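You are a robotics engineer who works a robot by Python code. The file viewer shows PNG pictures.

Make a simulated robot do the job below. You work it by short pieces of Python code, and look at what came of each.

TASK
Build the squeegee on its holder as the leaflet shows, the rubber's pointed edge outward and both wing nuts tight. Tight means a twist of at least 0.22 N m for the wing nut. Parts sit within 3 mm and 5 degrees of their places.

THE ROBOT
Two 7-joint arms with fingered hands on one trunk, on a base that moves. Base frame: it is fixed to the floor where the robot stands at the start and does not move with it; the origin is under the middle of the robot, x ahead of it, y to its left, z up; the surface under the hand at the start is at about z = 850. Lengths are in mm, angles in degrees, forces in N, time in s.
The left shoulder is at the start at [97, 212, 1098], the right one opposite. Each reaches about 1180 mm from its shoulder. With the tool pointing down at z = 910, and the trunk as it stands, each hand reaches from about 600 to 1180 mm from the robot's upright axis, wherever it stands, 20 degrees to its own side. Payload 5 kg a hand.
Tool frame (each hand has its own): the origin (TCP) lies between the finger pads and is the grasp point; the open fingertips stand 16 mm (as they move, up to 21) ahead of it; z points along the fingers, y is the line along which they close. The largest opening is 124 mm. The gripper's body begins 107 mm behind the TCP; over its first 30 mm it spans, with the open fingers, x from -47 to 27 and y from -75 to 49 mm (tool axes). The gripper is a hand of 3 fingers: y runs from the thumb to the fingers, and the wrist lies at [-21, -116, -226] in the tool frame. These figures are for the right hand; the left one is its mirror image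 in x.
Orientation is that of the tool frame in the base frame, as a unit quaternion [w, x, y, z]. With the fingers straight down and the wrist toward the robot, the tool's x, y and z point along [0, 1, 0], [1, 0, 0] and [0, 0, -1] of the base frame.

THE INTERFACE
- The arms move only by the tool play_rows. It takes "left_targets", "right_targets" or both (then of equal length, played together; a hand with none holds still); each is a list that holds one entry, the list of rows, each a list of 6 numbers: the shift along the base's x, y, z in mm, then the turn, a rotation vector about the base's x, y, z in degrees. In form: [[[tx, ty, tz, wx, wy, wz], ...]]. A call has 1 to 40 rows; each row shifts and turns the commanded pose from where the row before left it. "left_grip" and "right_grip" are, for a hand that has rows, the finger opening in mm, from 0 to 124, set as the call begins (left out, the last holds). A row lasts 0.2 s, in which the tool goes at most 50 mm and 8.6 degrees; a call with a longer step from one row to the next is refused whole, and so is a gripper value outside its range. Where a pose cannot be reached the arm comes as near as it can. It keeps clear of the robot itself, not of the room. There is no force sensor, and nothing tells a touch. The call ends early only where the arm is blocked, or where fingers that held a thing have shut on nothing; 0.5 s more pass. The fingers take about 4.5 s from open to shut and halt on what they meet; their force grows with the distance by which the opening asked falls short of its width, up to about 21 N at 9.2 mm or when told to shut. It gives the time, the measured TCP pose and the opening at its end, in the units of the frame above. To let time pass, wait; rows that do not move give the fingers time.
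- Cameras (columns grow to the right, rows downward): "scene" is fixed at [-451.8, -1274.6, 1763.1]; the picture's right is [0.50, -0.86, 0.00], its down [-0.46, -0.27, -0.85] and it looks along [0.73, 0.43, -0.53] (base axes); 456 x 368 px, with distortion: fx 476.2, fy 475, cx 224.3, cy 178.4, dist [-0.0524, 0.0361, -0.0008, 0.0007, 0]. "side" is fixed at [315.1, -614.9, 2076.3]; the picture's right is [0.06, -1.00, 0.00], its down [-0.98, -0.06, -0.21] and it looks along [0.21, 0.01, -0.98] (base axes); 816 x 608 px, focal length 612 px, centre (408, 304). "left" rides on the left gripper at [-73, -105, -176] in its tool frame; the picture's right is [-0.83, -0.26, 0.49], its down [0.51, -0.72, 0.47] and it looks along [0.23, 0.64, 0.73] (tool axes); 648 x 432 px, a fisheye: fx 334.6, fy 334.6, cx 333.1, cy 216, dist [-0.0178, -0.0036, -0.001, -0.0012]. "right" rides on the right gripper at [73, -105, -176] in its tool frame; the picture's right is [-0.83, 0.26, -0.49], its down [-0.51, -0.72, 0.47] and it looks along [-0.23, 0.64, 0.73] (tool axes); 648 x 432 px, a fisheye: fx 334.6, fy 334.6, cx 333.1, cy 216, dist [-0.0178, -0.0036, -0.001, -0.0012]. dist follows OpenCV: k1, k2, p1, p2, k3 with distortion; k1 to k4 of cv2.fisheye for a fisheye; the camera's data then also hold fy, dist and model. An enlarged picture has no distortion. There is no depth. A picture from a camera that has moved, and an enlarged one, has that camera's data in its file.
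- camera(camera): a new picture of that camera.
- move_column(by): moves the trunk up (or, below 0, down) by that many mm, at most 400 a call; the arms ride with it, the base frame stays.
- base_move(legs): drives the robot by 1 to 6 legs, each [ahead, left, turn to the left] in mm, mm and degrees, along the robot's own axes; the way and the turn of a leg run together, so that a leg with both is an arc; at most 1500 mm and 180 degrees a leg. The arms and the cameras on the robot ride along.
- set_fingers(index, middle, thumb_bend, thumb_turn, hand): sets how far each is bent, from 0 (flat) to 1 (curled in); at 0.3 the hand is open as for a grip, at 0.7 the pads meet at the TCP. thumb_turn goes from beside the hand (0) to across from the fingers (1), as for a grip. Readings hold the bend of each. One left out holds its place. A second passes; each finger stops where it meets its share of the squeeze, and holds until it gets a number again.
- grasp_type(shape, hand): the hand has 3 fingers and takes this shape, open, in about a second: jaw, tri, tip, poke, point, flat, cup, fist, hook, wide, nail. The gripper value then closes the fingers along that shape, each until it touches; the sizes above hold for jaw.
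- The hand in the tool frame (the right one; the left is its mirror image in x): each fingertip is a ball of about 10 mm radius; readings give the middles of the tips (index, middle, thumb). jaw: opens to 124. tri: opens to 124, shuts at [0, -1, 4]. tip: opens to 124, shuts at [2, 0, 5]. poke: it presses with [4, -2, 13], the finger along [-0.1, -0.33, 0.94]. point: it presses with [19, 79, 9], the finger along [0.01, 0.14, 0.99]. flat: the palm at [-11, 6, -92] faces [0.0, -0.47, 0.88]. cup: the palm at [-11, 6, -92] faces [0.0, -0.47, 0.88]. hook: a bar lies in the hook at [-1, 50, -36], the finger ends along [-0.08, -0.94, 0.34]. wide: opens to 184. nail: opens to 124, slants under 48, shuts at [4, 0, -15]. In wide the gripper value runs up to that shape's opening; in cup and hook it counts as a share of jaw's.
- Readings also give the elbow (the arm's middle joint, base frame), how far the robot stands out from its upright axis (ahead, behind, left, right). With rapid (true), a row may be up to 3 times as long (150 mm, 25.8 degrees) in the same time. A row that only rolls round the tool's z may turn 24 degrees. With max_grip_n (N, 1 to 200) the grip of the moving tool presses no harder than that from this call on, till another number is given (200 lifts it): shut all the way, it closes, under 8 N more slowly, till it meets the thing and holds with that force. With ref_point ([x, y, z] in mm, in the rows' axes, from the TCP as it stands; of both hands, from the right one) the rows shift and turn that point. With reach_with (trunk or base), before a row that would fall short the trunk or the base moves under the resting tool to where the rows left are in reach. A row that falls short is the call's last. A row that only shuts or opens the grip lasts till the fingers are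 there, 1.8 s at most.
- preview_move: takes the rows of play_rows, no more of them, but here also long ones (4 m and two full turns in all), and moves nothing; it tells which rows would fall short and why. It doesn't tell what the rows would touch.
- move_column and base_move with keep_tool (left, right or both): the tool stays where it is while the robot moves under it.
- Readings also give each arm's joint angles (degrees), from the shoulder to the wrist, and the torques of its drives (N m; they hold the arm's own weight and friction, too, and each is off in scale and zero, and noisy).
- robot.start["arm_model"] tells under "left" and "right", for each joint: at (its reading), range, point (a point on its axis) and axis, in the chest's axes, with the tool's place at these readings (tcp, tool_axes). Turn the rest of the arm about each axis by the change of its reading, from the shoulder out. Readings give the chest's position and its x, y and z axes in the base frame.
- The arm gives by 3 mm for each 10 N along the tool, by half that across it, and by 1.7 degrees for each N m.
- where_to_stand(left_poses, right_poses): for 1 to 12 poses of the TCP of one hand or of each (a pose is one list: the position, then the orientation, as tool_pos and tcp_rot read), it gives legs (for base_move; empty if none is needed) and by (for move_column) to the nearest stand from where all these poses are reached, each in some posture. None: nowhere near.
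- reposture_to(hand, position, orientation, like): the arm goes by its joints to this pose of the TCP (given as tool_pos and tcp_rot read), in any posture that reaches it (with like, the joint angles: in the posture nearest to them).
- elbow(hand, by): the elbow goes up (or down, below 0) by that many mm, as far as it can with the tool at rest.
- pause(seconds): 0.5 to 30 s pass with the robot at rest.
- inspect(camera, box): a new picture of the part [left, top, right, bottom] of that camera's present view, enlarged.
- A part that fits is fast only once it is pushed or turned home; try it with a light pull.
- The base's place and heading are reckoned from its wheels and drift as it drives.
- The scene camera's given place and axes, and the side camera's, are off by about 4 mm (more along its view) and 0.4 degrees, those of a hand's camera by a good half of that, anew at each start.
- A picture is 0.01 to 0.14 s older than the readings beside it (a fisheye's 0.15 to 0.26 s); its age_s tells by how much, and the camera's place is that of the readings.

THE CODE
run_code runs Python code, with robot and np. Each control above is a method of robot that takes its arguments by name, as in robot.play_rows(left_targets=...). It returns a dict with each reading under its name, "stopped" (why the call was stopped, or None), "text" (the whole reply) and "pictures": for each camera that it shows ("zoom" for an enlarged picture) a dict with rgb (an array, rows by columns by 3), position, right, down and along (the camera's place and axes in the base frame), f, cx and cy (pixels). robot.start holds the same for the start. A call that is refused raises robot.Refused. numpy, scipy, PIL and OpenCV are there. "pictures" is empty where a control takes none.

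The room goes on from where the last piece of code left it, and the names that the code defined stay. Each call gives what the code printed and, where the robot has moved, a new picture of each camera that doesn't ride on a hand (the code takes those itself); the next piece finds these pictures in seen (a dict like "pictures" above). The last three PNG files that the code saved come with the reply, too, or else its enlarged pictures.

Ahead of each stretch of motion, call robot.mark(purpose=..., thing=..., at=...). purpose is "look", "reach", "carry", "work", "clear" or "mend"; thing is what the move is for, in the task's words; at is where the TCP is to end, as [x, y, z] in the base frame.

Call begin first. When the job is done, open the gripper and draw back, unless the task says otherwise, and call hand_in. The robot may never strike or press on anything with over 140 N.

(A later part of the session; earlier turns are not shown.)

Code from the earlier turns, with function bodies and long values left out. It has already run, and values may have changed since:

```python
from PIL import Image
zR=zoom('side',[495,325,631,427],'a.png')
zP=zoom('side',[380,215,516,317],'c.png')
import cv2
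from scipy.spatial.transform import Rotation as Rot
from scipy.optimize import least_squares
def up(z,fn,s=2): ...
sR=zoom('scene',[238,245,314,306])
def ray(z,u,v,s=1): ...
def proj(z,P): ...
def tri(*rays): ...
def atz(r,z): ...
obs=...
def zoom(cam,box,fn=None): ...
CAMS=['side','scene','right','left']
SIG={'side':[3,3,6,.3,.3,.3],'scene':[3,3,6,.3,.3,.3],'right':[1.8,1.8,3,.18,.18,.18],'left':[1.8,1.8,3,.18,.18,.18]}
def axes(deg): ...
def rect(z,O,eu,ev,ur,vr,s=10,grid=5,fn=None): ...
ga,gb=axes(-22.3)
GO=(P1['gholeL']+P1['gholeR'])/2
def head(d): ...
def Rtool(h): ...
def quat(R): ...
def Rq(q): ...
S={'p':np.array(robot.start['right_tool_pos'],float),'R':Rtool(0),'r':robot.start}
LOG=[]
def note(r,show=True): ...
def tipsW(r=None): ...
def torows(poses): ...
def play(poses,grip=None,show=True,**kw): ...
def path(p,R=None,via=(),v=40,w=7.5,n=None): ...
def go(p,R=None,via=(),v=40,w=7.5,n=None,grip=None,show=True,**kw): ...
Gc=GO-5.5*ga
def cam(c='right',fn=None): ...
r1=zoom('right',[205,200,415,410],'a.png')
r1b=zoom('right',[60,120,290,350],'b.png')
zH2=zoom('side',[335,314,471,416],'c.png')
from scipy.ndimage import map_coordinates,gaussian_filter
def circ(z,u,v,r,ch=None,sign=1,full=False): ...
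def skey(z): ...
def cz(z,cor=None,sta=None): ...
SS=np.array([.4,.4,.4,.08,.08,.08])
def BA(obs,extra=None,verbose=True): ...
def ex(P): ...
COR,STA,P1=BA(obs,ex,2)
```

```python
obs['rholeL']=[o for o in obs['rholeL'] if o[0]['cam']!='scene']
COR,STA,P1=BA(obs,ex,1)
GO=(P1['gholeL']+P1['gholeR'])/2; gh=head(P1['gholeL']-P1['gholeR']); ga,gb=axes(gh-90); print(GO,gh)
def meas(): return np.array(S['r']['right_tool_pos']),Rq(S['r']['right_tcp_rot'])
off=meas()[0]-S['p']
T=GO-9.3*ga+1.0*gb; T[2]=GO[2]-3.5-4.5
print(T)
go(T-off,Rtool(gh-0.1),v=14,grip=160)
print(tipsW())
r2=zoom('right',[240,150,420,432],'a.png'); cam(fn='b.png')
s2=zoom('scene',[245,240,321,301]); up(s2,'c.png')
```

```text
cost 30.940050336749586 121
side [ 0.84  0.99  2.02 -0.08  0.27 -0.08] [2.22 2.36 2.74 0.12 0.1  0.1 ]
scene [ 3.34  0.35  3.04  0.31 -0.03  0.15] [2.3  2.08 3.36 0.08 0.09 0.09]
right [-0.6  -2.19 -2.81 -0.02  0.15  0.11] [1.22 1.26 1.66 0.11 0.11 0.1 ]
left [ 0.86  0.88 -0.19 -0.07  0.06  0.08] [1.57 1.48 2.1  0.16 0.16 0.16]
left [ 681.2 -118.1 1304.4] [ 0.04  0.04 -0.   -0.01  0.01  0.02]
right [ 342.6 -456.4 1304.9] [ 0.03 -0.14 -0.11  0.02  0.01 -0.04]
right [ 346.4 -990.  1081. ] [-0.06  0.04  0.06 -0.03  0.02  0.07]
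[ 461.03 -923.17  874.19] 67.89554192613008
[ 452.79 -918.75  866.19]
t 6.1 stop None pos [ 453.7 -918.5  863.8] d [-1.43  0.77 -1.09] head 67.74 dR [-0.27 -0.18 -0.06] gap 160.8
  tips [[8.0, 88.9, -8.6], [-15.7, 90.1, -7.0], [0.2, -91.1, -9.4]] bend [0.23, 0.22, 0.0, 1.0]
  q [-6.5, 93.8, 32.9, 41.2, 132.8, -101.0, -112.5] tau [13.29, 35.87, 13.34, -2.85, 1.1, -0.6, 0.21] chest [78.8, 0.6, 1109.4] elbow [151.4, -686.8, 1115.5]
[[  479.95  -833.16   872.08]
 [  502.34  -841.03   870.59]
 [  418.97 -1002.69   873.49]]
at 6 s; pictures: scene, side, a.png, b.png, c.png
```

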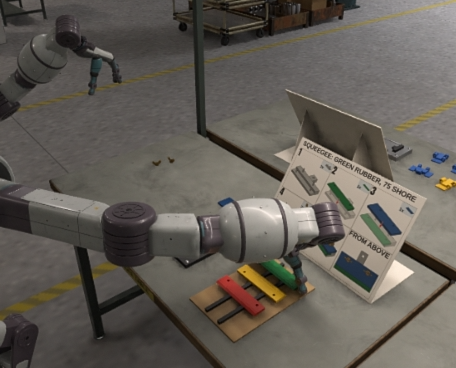

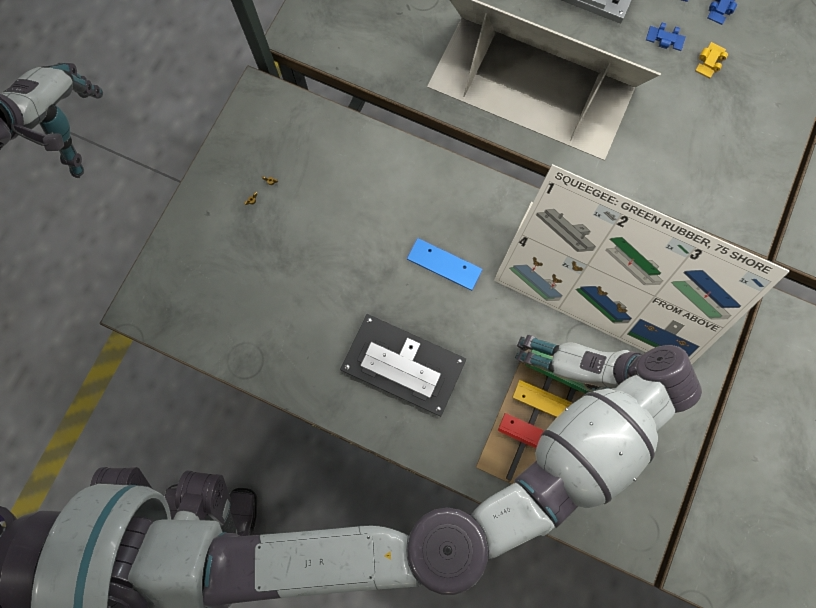

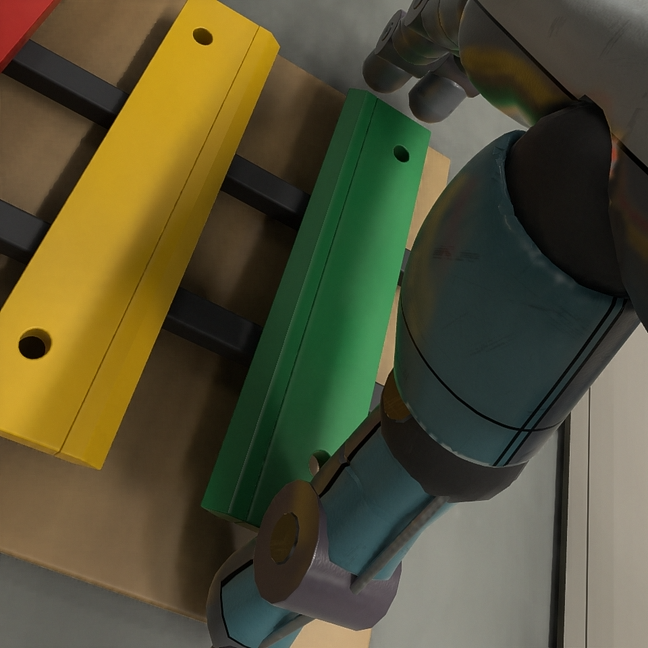

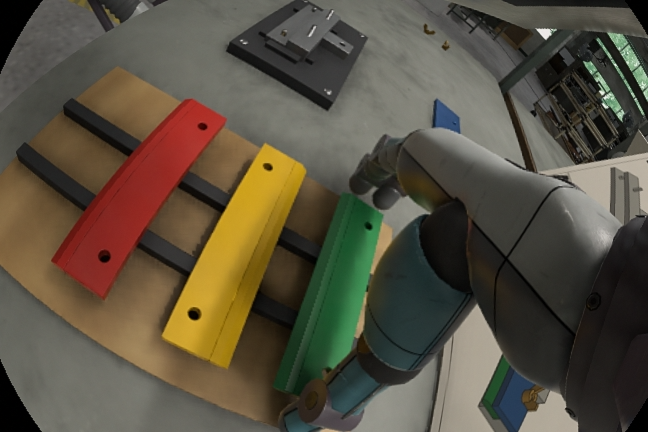

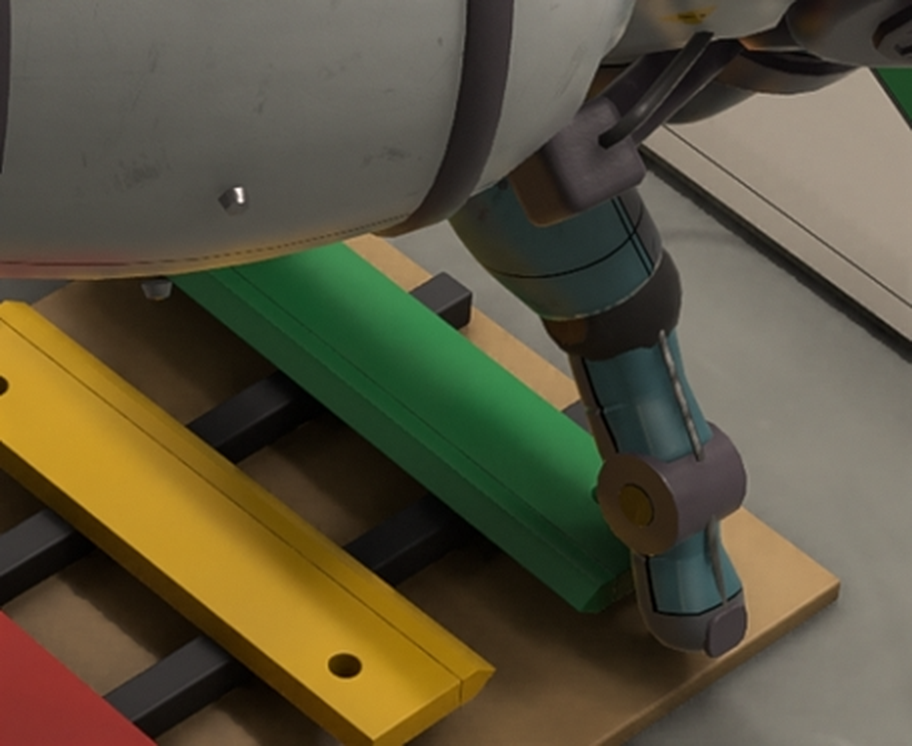

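```python
def overlay(z,fn,pts=(),balls=(),lines=(),s=1,sta=None):
    c=cz(z,None,sta); im=cv2.resize(np.ascontiguousarray(z['rgb']),None,fx=s,fy=s,interpolation=cv2.INTER_CUBIC)
    def px(P): return np.round((proj(c,P)*s-.5)*16).astype(np.int32)
    for P in pts:
        q=px(P)[0]; cv2.circle(im,(int(q[0]),int(q[1])),24,(255,0,255),-1,cv2.LINE_AA,4)
    for P,rad in balls:
        d=P-c['position'];D=np.linalg.norm(d);d/=D;e1=np.cross(d,[0.1,0.2,1]);e1/=np.linalg.norm(e1);e2=np.cross(d,e1)
        th=np.linspace(0,2*np.pi,60)[:,None]
        cv2.polylines(im,[px(P+rad*(np.cos(th)*e1+np.sin(th)*e2))],True,(255,255,0),1,cv2.LINE_AA,4)
    for L in lines: cv2.polylines(im,[px(np.array(L))],False,(255,0,0),1,cv2.LINE_AA,4)
    if fn: Image.fromarray(im).save(fn)
    return im
tw=tipsW()
r2b=zoom('right',[325,150,415,240]); r2c=zoom('right',[220,0,375,115]); r2d=zoom('right',[45,90,310,375])
overlay(s2,'a.png',pts=list(P1.values()),balls=[(tw[2],11)],s=2)
overlay(r2b,'b.png',pts=list(P1.values()),balls=[(t,10) for t in tw])
overlay(r2c,'c.png',pts=list(P1.values()));
```

```text
at 6 s; pictures: a.png, b.png, c.png
```

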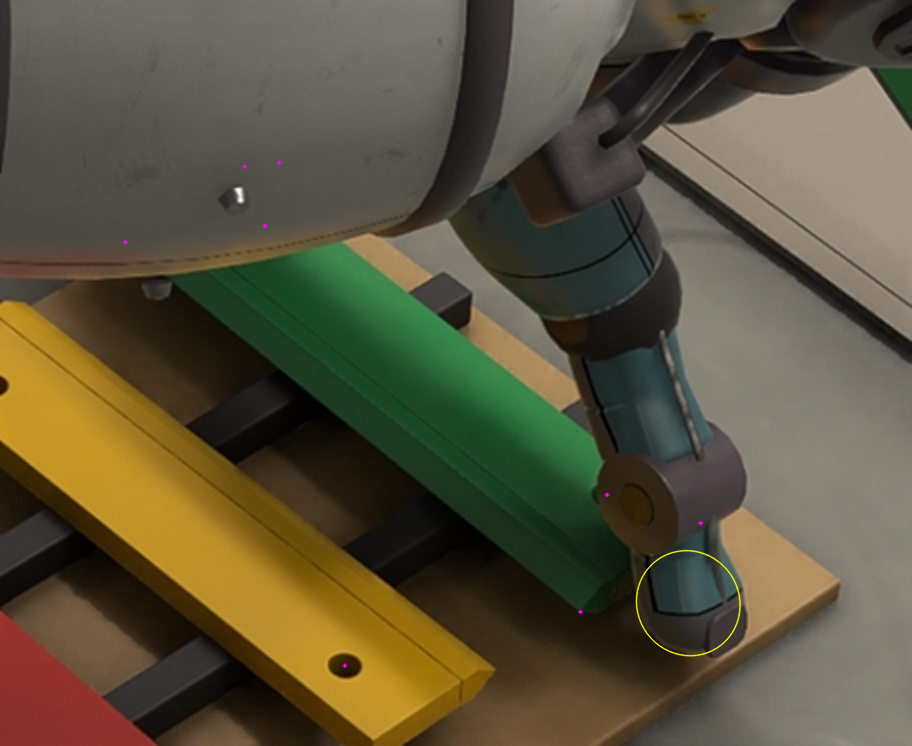

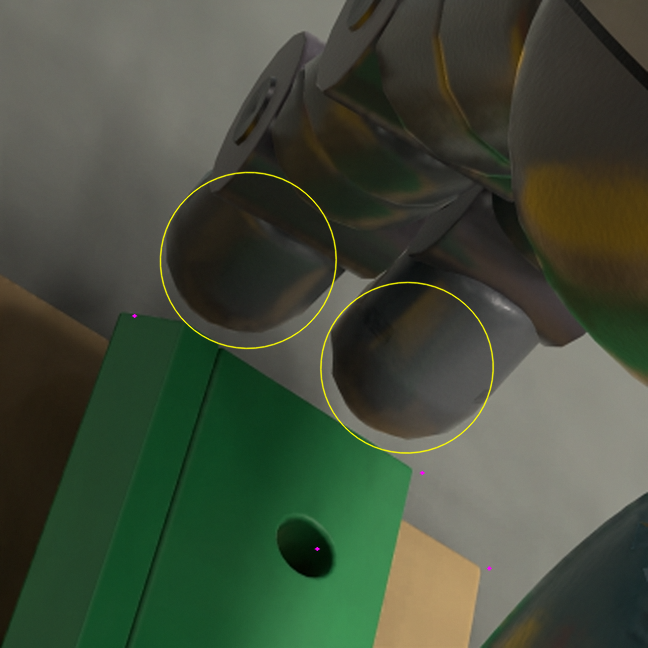

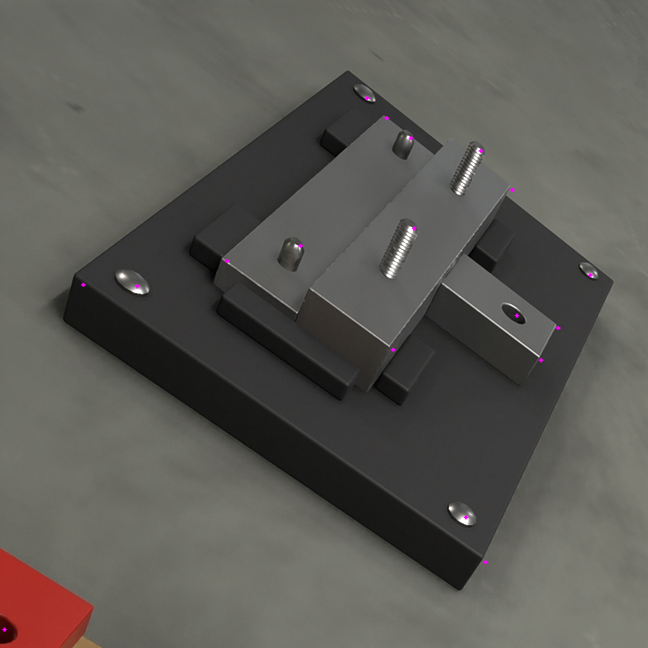

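```python
obs['gholeL'].append((r2b,*circ(r2b,305,545,30,1),1)); obs['gBL'].append((r2b,413,468,1)); obs['gtipL'].append((r2b,121,312,1)); obs['gtipR'].append((r2,201,507,1))
obs['yholeL'].append((r2,*circ(r2,203,36,10,0),1)); obs['yholeR'].append((r2,35,343.5,1))
for k,u,v in [('studL_top',476,146,),('studR_top',408,223),('pinL_top',405,134),('pinR_top',294,241),('rivFR',132,281),('rivBR',462,513),('rivFL',364,92),('rivBL',589,270),('tabhole',513,313),('bodyBR',389,346),('bodyFR',222,258)]:
    obs[k].append((r2c,u,v,1))
SS=np.array([.5,.5,.5,.12,.12,.12])
COR,STA,P1=BA(obs,ex,1)
GO=(P1['gholeL']+P1['gholeR'])/2;print(GO,P1['studL_top'],P1['studR_top'])
play([(S['p']+[0,0,2.3],S['R'])]*4,grip=125,max_grip_n=9)
print(tipsW())
r3=zoom('right',[240,150,420,432],'a.png')
s3=zoom('scene',[245,240,321,301]); up(s3,'c.png')
```

```text
cost 43.560377063525955 155
side [ 1.25  1.68  1.63 -0.07  0.27 -0.05] [2.23 2.37 2.7  0.12 0.1  0.1 ]
scene [ 3.54  0.63  1.82  0.29 -0.02  0.2 ] [2.27 2.02 3.33 0.07 0.09 0.09]
right [-0.24 -1.86 -2.74 -0.09  0.08  0.15] [1.21 1.25 1.63 0.09 0.1  0.11]
left [ 0.92  0.78 -0.11 -0.06  0.06  0.08] [1.59 1.49 2.12 0.16 0.16 0.16]
left [ 681.2 -118.1 1304.4] [ 0.07  0.06 -0.   -0.03  0.03  0.03]
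right [ 342.6 -456.4 1304.9] [ 0.   -0.18 -0.17  0.06  0.05 -0.06]
right [ 345.7 -987.5 1040.8] [ 0.5  -0.01  0.37 -0.07  0.02  0.02]
right [ 346.4 -990.  1081. ] [-0.53  0.06 -0.25 -0.03 -0.03  0.11]
[ 460.51 -923.81  873.61] [ 464.72 -566.36  894.6 ] [ 435.93 -640.98  894.73]
t 7.4 stop None pos [ 454.2 -917.6  866.8] d [-0.93  1.67 -0.39] head 67.74 dR [-0.18 -0.32 -0.06] gap 146.9
  tips [[7.8, 82.2, -2.7], [-16.2, 81.9, -1.4], [1.0, -83.4, -4.9]] bend [0.26, 0.26, 0.0, 1.0]
  q [-6.4, 93.8, 33.0, 41.2, 132.7, -101.2, -112.3] tau [13.23, 34.99, 14.25, -2.52, 0.97, -0.61, 0.44] chest [78.7, 0.7, 1109.4] elbow [151.4, -686.8, 1115.5]
[[ 478.11 -838.56  869.38]
 [ 500.21 -847.94  868.24]
 [ 421.65 -994.39  871.76]]
at 7 s; pictures: scene, side, a.png, c.png
```

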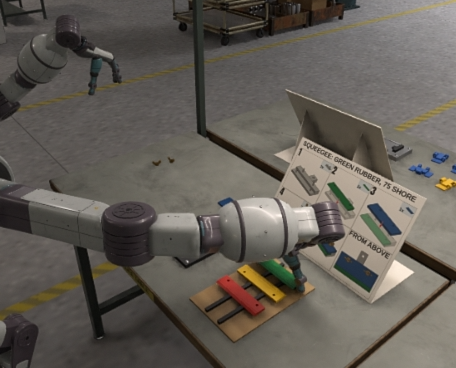

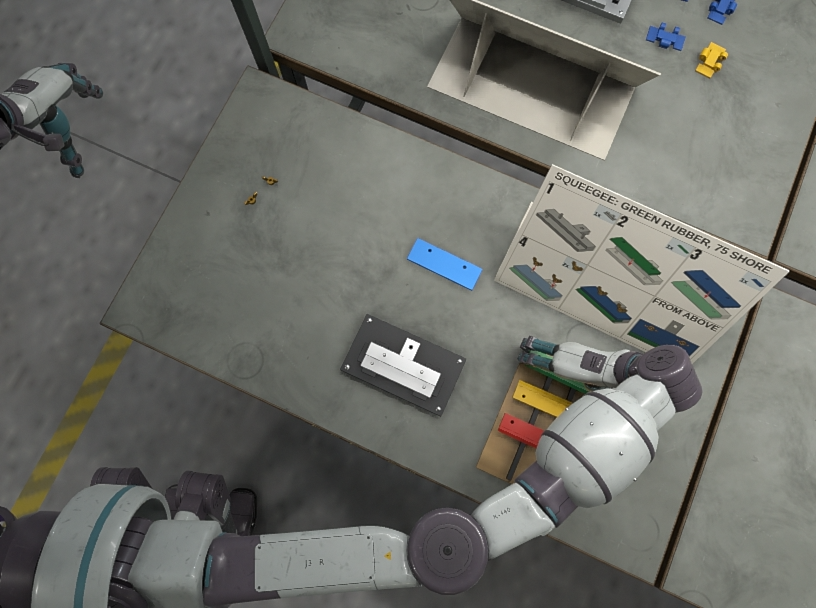

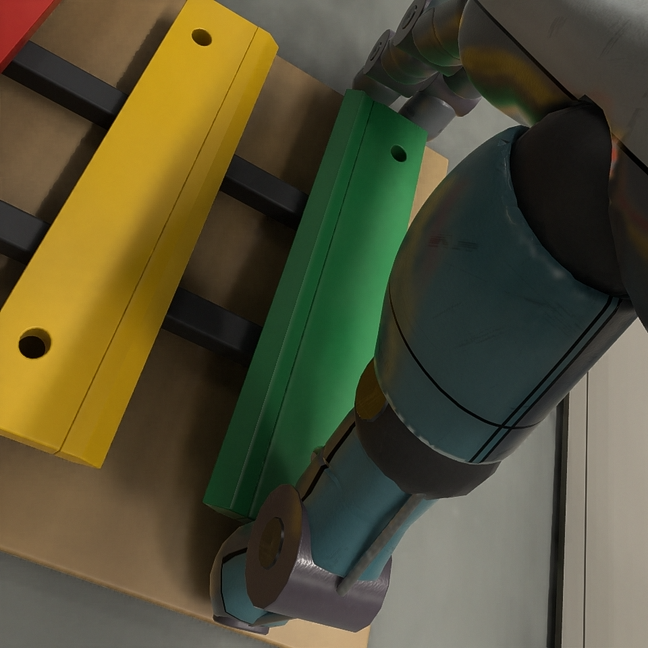

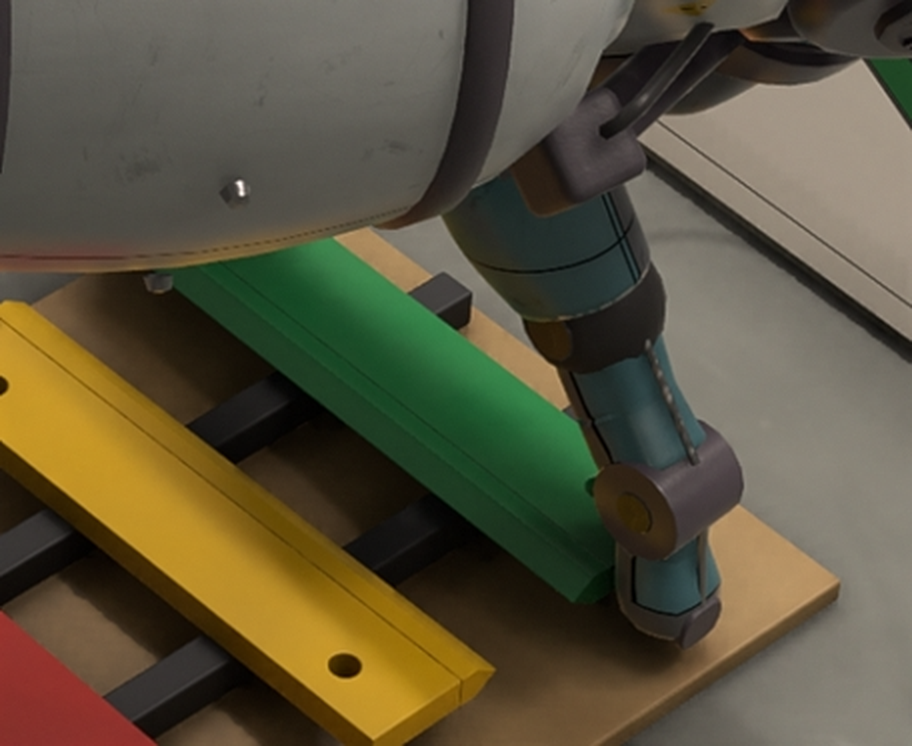

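```python
PN=(P1['pinL_top']+P1['pinR_top'])/2; hh=head(P1['pinL_top']-P1['pinR_top']); ha,hb=axes(hh-90); print(PN,hh)
T=PN-9.0*ha+1.0*hb; T[2]=888
robot.mark(purpose='carry',thing='green rubber',at=[float(T[0]),float(T[1]),874.])
go(T-[-1.3,.8,0],Rtool(hh-0.1),via=[S['p']+[0,0,100],T+[0,0,90]],v=35)
print(tipsW())
cam(fn='b.png')
r4=zoom('right',[225,140,420,432],'a.png')
z4=zoom('side',[335,314,471,416],'c.png')
```

```text
[ 427.99 -595.17  878.3 ] 68.91499289784032
STOPPED time: 10.9
left_tool_pos: [785.0, -44.4, 1129.2]
left_tcp_rot: [0.001, 0.707, 0.707, 0.0]
left_finger_gap: 123.4
left_shape: jaw
left_bend: [0.3, 0.3, 0.3, 0.97]
left_fingertips: [[-9.5, 70.8, 3.2], [16.1, 70.9, 5.3], [0.0, -72.5, 2.1]]
left_joint angles: [119.3, 13.9, -48.5, 95.9, 46.3, -115.2, 55.7]
left_joint torques: [39.37, 1.38, 12.94, 4.48, -0.71, 0.86, 0.06]
left_elbow: [565.9, 301.4, 1071.9]
right_tool_pos: [419.6, -590.2, 888.4]
right_tcp_rot: [0.001, 0.183, 0.983, 0.001]
right_finger_
t 10.9 stop stopped in row 14 (right hand): the held thing left the tool; the commanded pose is now the measured one pos [ 419.6 -590.2  888.4] d [-1.65  1.6   0.4 ] head 68.91 dR [ 0.09 -0.13  0.09] gap 139.9
  tips [[9.1, 71.5, 2.7], [-15.5, 73.1, 2.3], [0.3, -73.8, -0.9]] bend [0.32, 0.3, 0.19, 0.97]
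  q [0.6, 62.3, 58.9, 111.4, 110.4, -100.6, -60.3] tau [3.97, 28.16, 17.02, 1.86, 0.55, 0.65, 0.13] chest [80.5, 0.6, 1109.8] elbow [-1.5, -650.3, 927.1]
[[ 436.85 -520.21  885.85]
 [ 460.37 -527.57  886.3 ]
 [ 392.76 -658.95  889.13]]
at 12 s; pictures: scene, side, b.png, a.png, c.png
```

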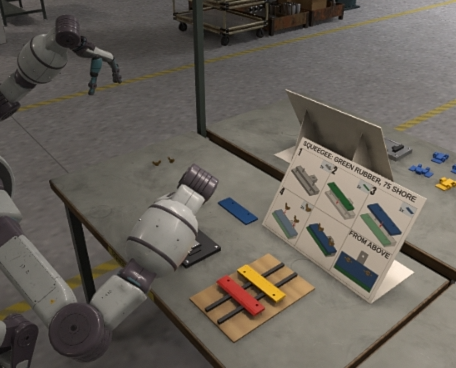

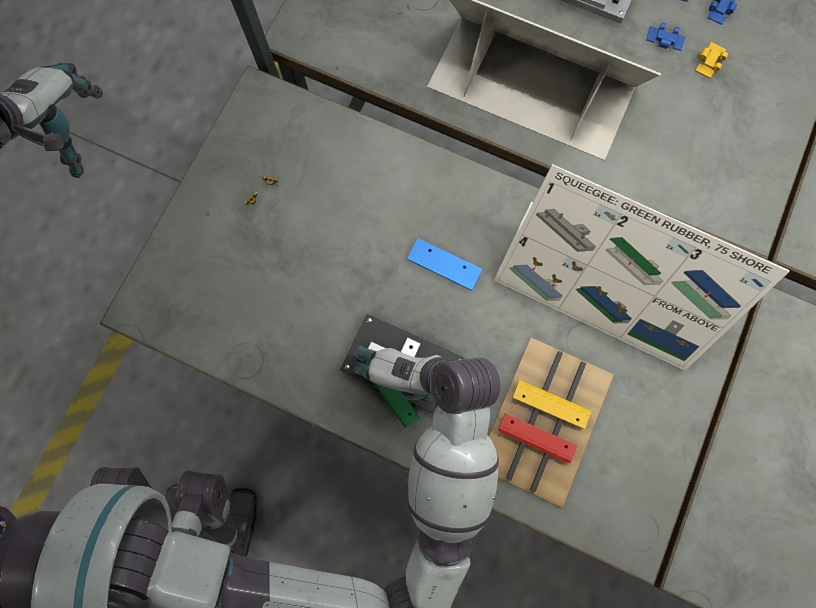

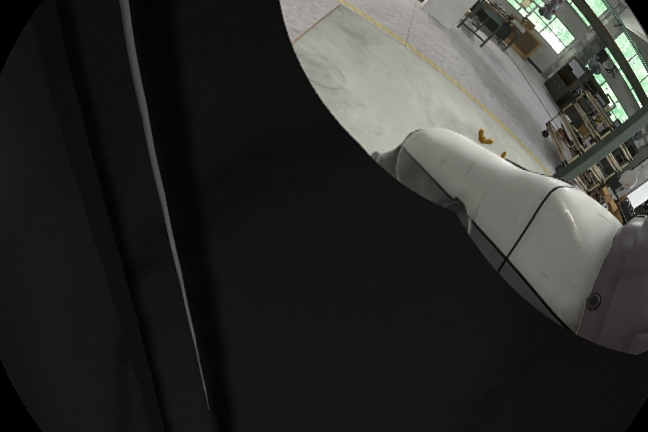

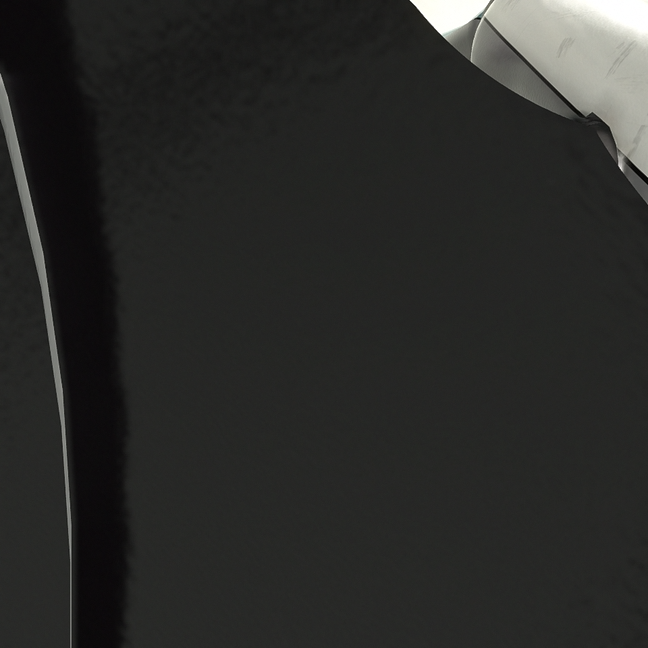

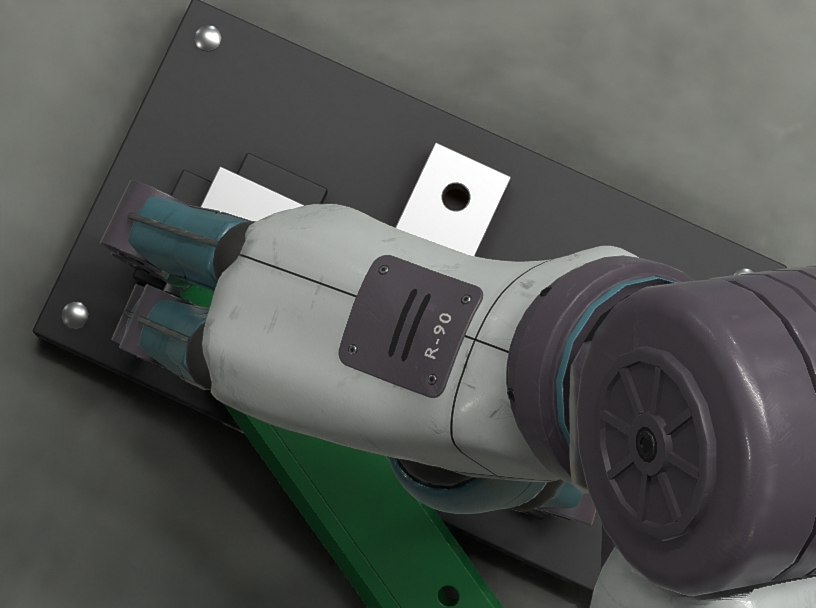

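```python
print(S['r']['text'][500:])
S['p'],S['R']=meas()
z5=zoom('side',[325,330,461,432],'a.png')
s5=zoom('scene',[120,195,230,285]); up(s5,'b.png')
l5=cam('left','c.png')
print(len(path(T,None,via=[LOG[-2][0]+[0,0,100],T+[0,0,90]],v=35)))
sv=S['p'].copy(); S['p']=LOG[-2][0].copy()
pp=path(T-[-1.3,.8,0],Rtool(hh-0.1),via=[S['p']+[0,0,100],T+[0,0,90]],v=35); S['p']=sv
for i,(p,_) in enumerate(pp): print(i+1,p)
```

```text
gap: 139.9
right_shape: wide
right_bend: [0.32, 0.3, 0.19, 0.97]
right_fingertips: [[9.1, 71.5, 2.7], [-15.5, 73.1, 2.3], [0.3, -73.8, -0.9]]
right_joint angles: [0.6, 62.3, 58.9, 111.4, 110.4, -100.6, -60.3]
right_joint torques: [3.97, 28.16, 17.02, 1.86, 0.55, 0.65, 0.13]
right_elbow: [-1.5, -650.3, 927.1]
right joints allow a turn about the tool's z of: [160.0, -60.0]
trunk travel left (down, up): [-287.0, 277.0]
robot x, y, heading: [0.0, 1.4, -0.2]
stands out: [881.0, 296.0, 388.0, 802.0]
chest position: [80.5, 0.6, 1109.8]
chest axes: [[0.8131, -0.0001, -0.5821], [-0.0001, 1.0, -0.0002], [0.5821, 0.0002, 0.8131]]
stopped in row 14 (right hand): the held thing left the tool; the commanded pose is now the measured one
12
1 [ 455.05 -918.52  875.38]
2 [ 453.91 -907.89  897.37]
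3 [ 451.21 -882.53  917.94]
4 [ 448.02 -852.66  931.34]
5 [ 444.67 -821.14  940.24]
6 [ 441.26 -788.87  945.87]
7 [ 437.81 -756.25  948.8 ]
8 [ 434.37 -723.5   949.18]
9 [ 430.96 -690.82  946.87]
10 [ 427.63 -658.55  941.26]
11 [ 424.47 -627.49  930.91]
12 [ 421.9  -600.88  912.11]
13 [ 421.22 -592.34  894.56]
14 [ 421.25 -591.8   888.  ]
at 12 s; pictures: a.png, b.png, c.png
```

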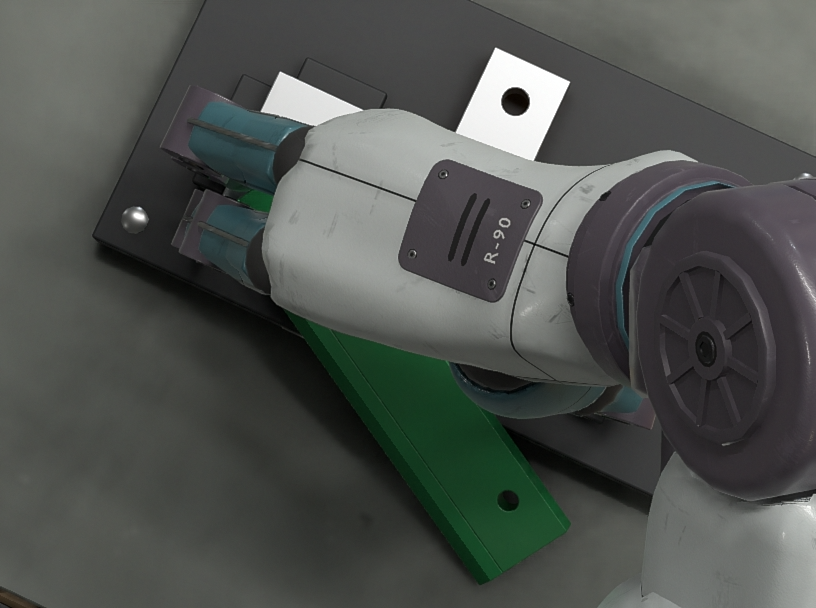

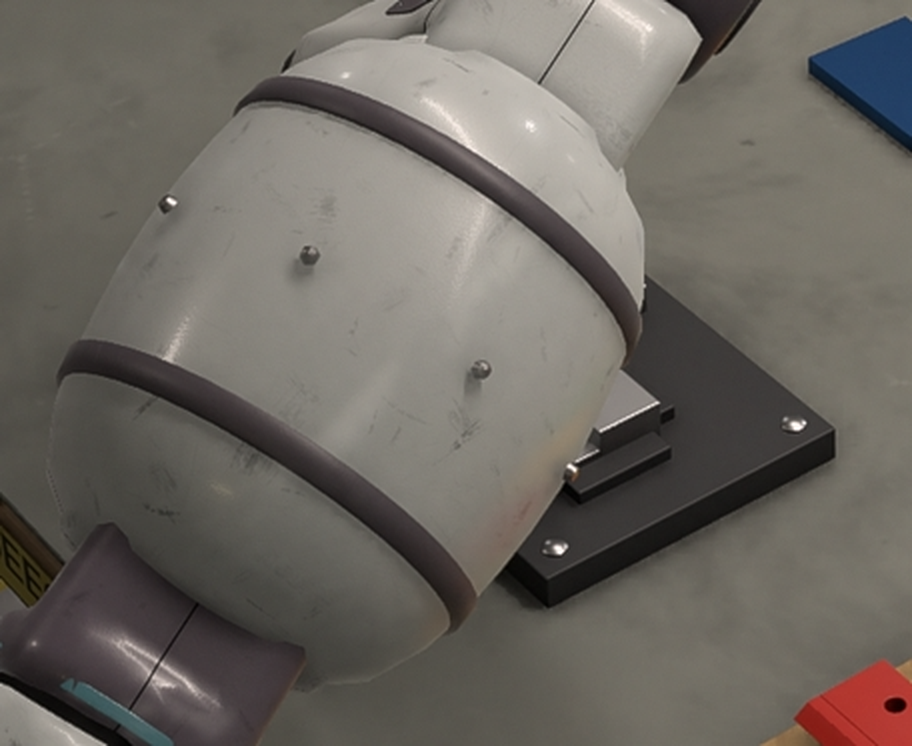

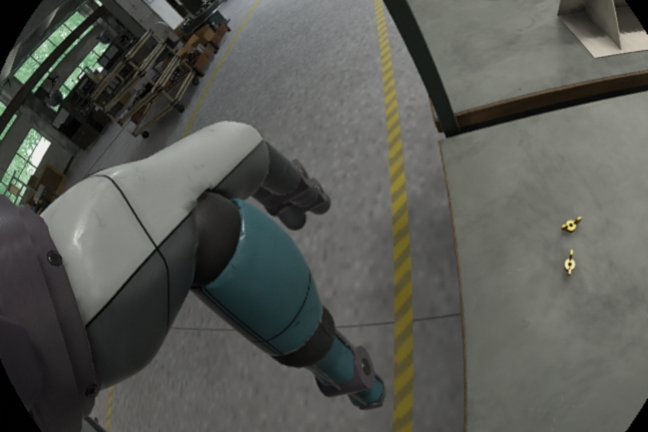

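```python
c=cz(z5)
hR=atz(ray(c,508,500),862); e0=atz(ray(c,480,585),854); e1=atz(ray(c,285,312),874)
d=(e1-e0)/np.linalg.norm(e1-e0); print(hR,e0,e1,head(d))
h2=head(d)-90; a2,b2=axes(h2)
C=hR+56*d-8.5*a2; print(C,h2)
robot.mark(purpose='mend',thing='green rubber',at=[float(C[0]),float(C[1]),875.])
pp=[(S['p']+[0,0,z],S['R']) for z in (3,10,22)]
sv=S['p'].copy(); S['p']=pp[-1][0]
pp+=path([C[0],C[1],935],Rtool(h2),via=[S['p']+[0,0,60]],w=8.3); S['p']=sv
print(robot.preview_move(right_targets=[torows(pp)])['text'])
play(pp,grip=145)
note(robot.grasp_type(shape='jaw',hand='right'))
cam(fn='a.png')
z6=zoom('side',[325,330,461,432],'b.png')
s6=zoom('scene',[130,200,230,282]); up(s6,'c.png')
```

```text
[ 355.71 -622.88  862.  ] [ 328.01 -615.44  854.  ] [ 411.32 -546.19  874.  ] 39.72942982959751
[ 392.63 -581.15  872.17] -50.27057017040249
every row is in reach
right fingertips at the last pose, as now bent (base frame): [[445.0, -629.0, 931.0], [427.0, -645.0, 930.0], [347.0, -525.0, 934.0]]
t 16.2 stop None pos [ 393.9 -579.5  934.1] d [ 1.27  1.65 -0.9 ] head -50.12 dR [ 0.15 -0.07  0.15] gap 144.6
  tips [[9.4, 82.0, -2.6], [-15.6, 81.9, -2.1], [0.1, -82.7, -4.4]] bend [0.26, 0.26, 0.04, 0.99]
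  q [-13.2, 58.7, 74.7, 142.6, 57.5, -104.4, 61.4] tau [0.79, 19.81, 14.39, -0.93, -0.94, 0.91, 0.25] chest [80.8, 0.7, 1108.5] elbow [-62.1, -642.2, 946.1]
t 17.1 stop None pos [ 394.  -579.5  934.1] d [ 1.37  1.65 -0.9 ] head -50.12 dR [ 0.25 -0.03  0.15] gap 116.5
  tips [[9.1, 70.5, 4.0], [-15.7, 72.1, 4.7], [0.2, -72.4, 2.1]] bend [0.31, 0.3, 0.3, 0.97]
  q [-13.2, 58.7, 74.7, 142.6, 57.5, -104.4, 61.3] tau [-0.23, 19.74, 14.12, -0.95, -0.99, 0.97, 0.23] chest [80.9, 0.6, 1108.5] elbow [-63.2, -637.3, 942.2]
at 17 s; pictures: scene, side, a.png, b.png, c.png
```

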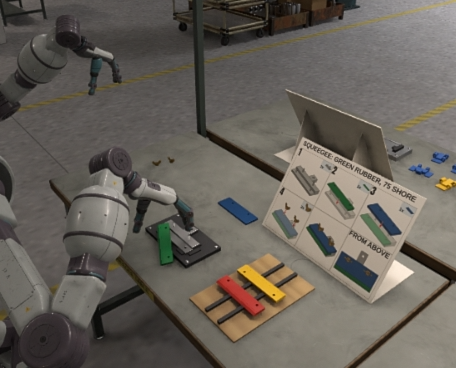

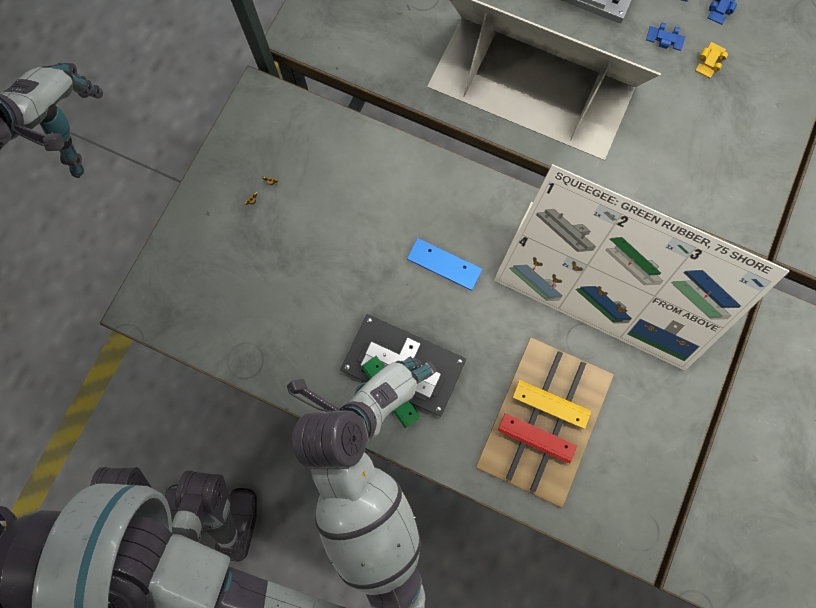

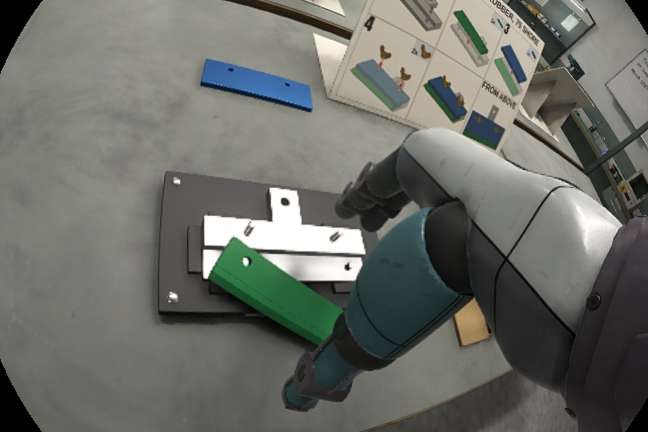

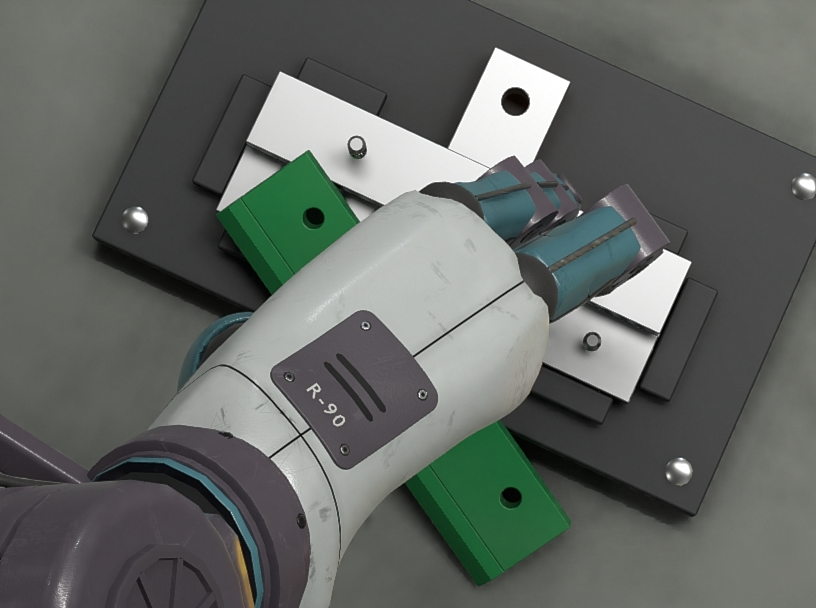

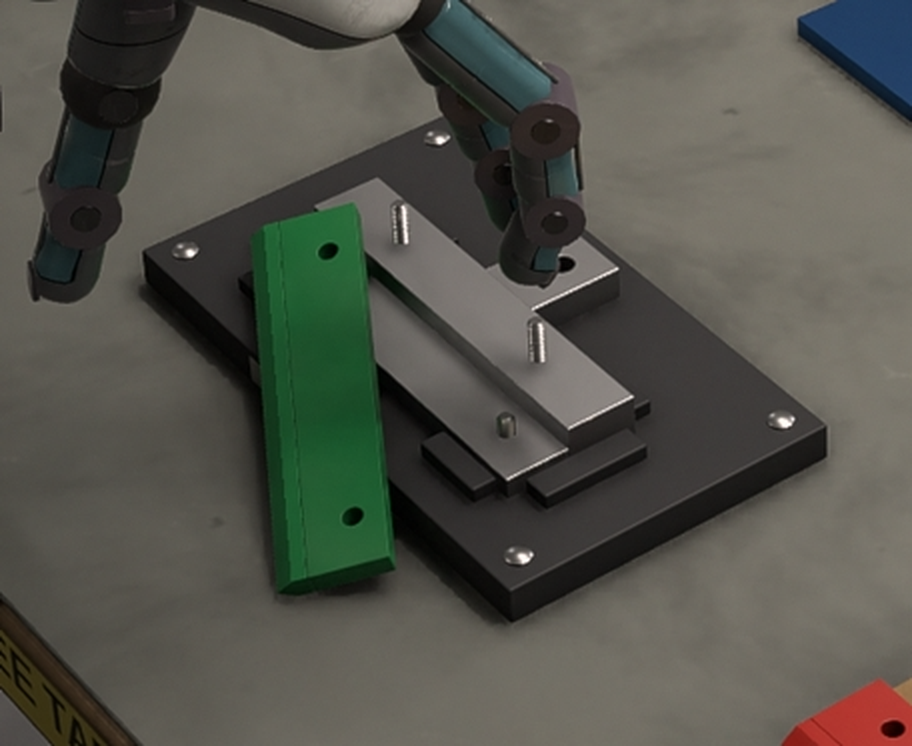

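```python
r6=zoom('right',[150,150,370,350]); overlay(r6,'a.png',pts=list(P1.values()),s=1.5)
r6b=zoom('right',[195,30,325,140]); overlay(r6b,'b.png',pts=list(P1.values()))
tw=tipsW(); overlay(s6,'c.png',pts=list(P1.values()),balls=[(tw[0],9.3),(tw[1],9.3),(tw[2],11)],s=2);
```

```text
at 17 s; pictures: a.png, b.png, c.png
```

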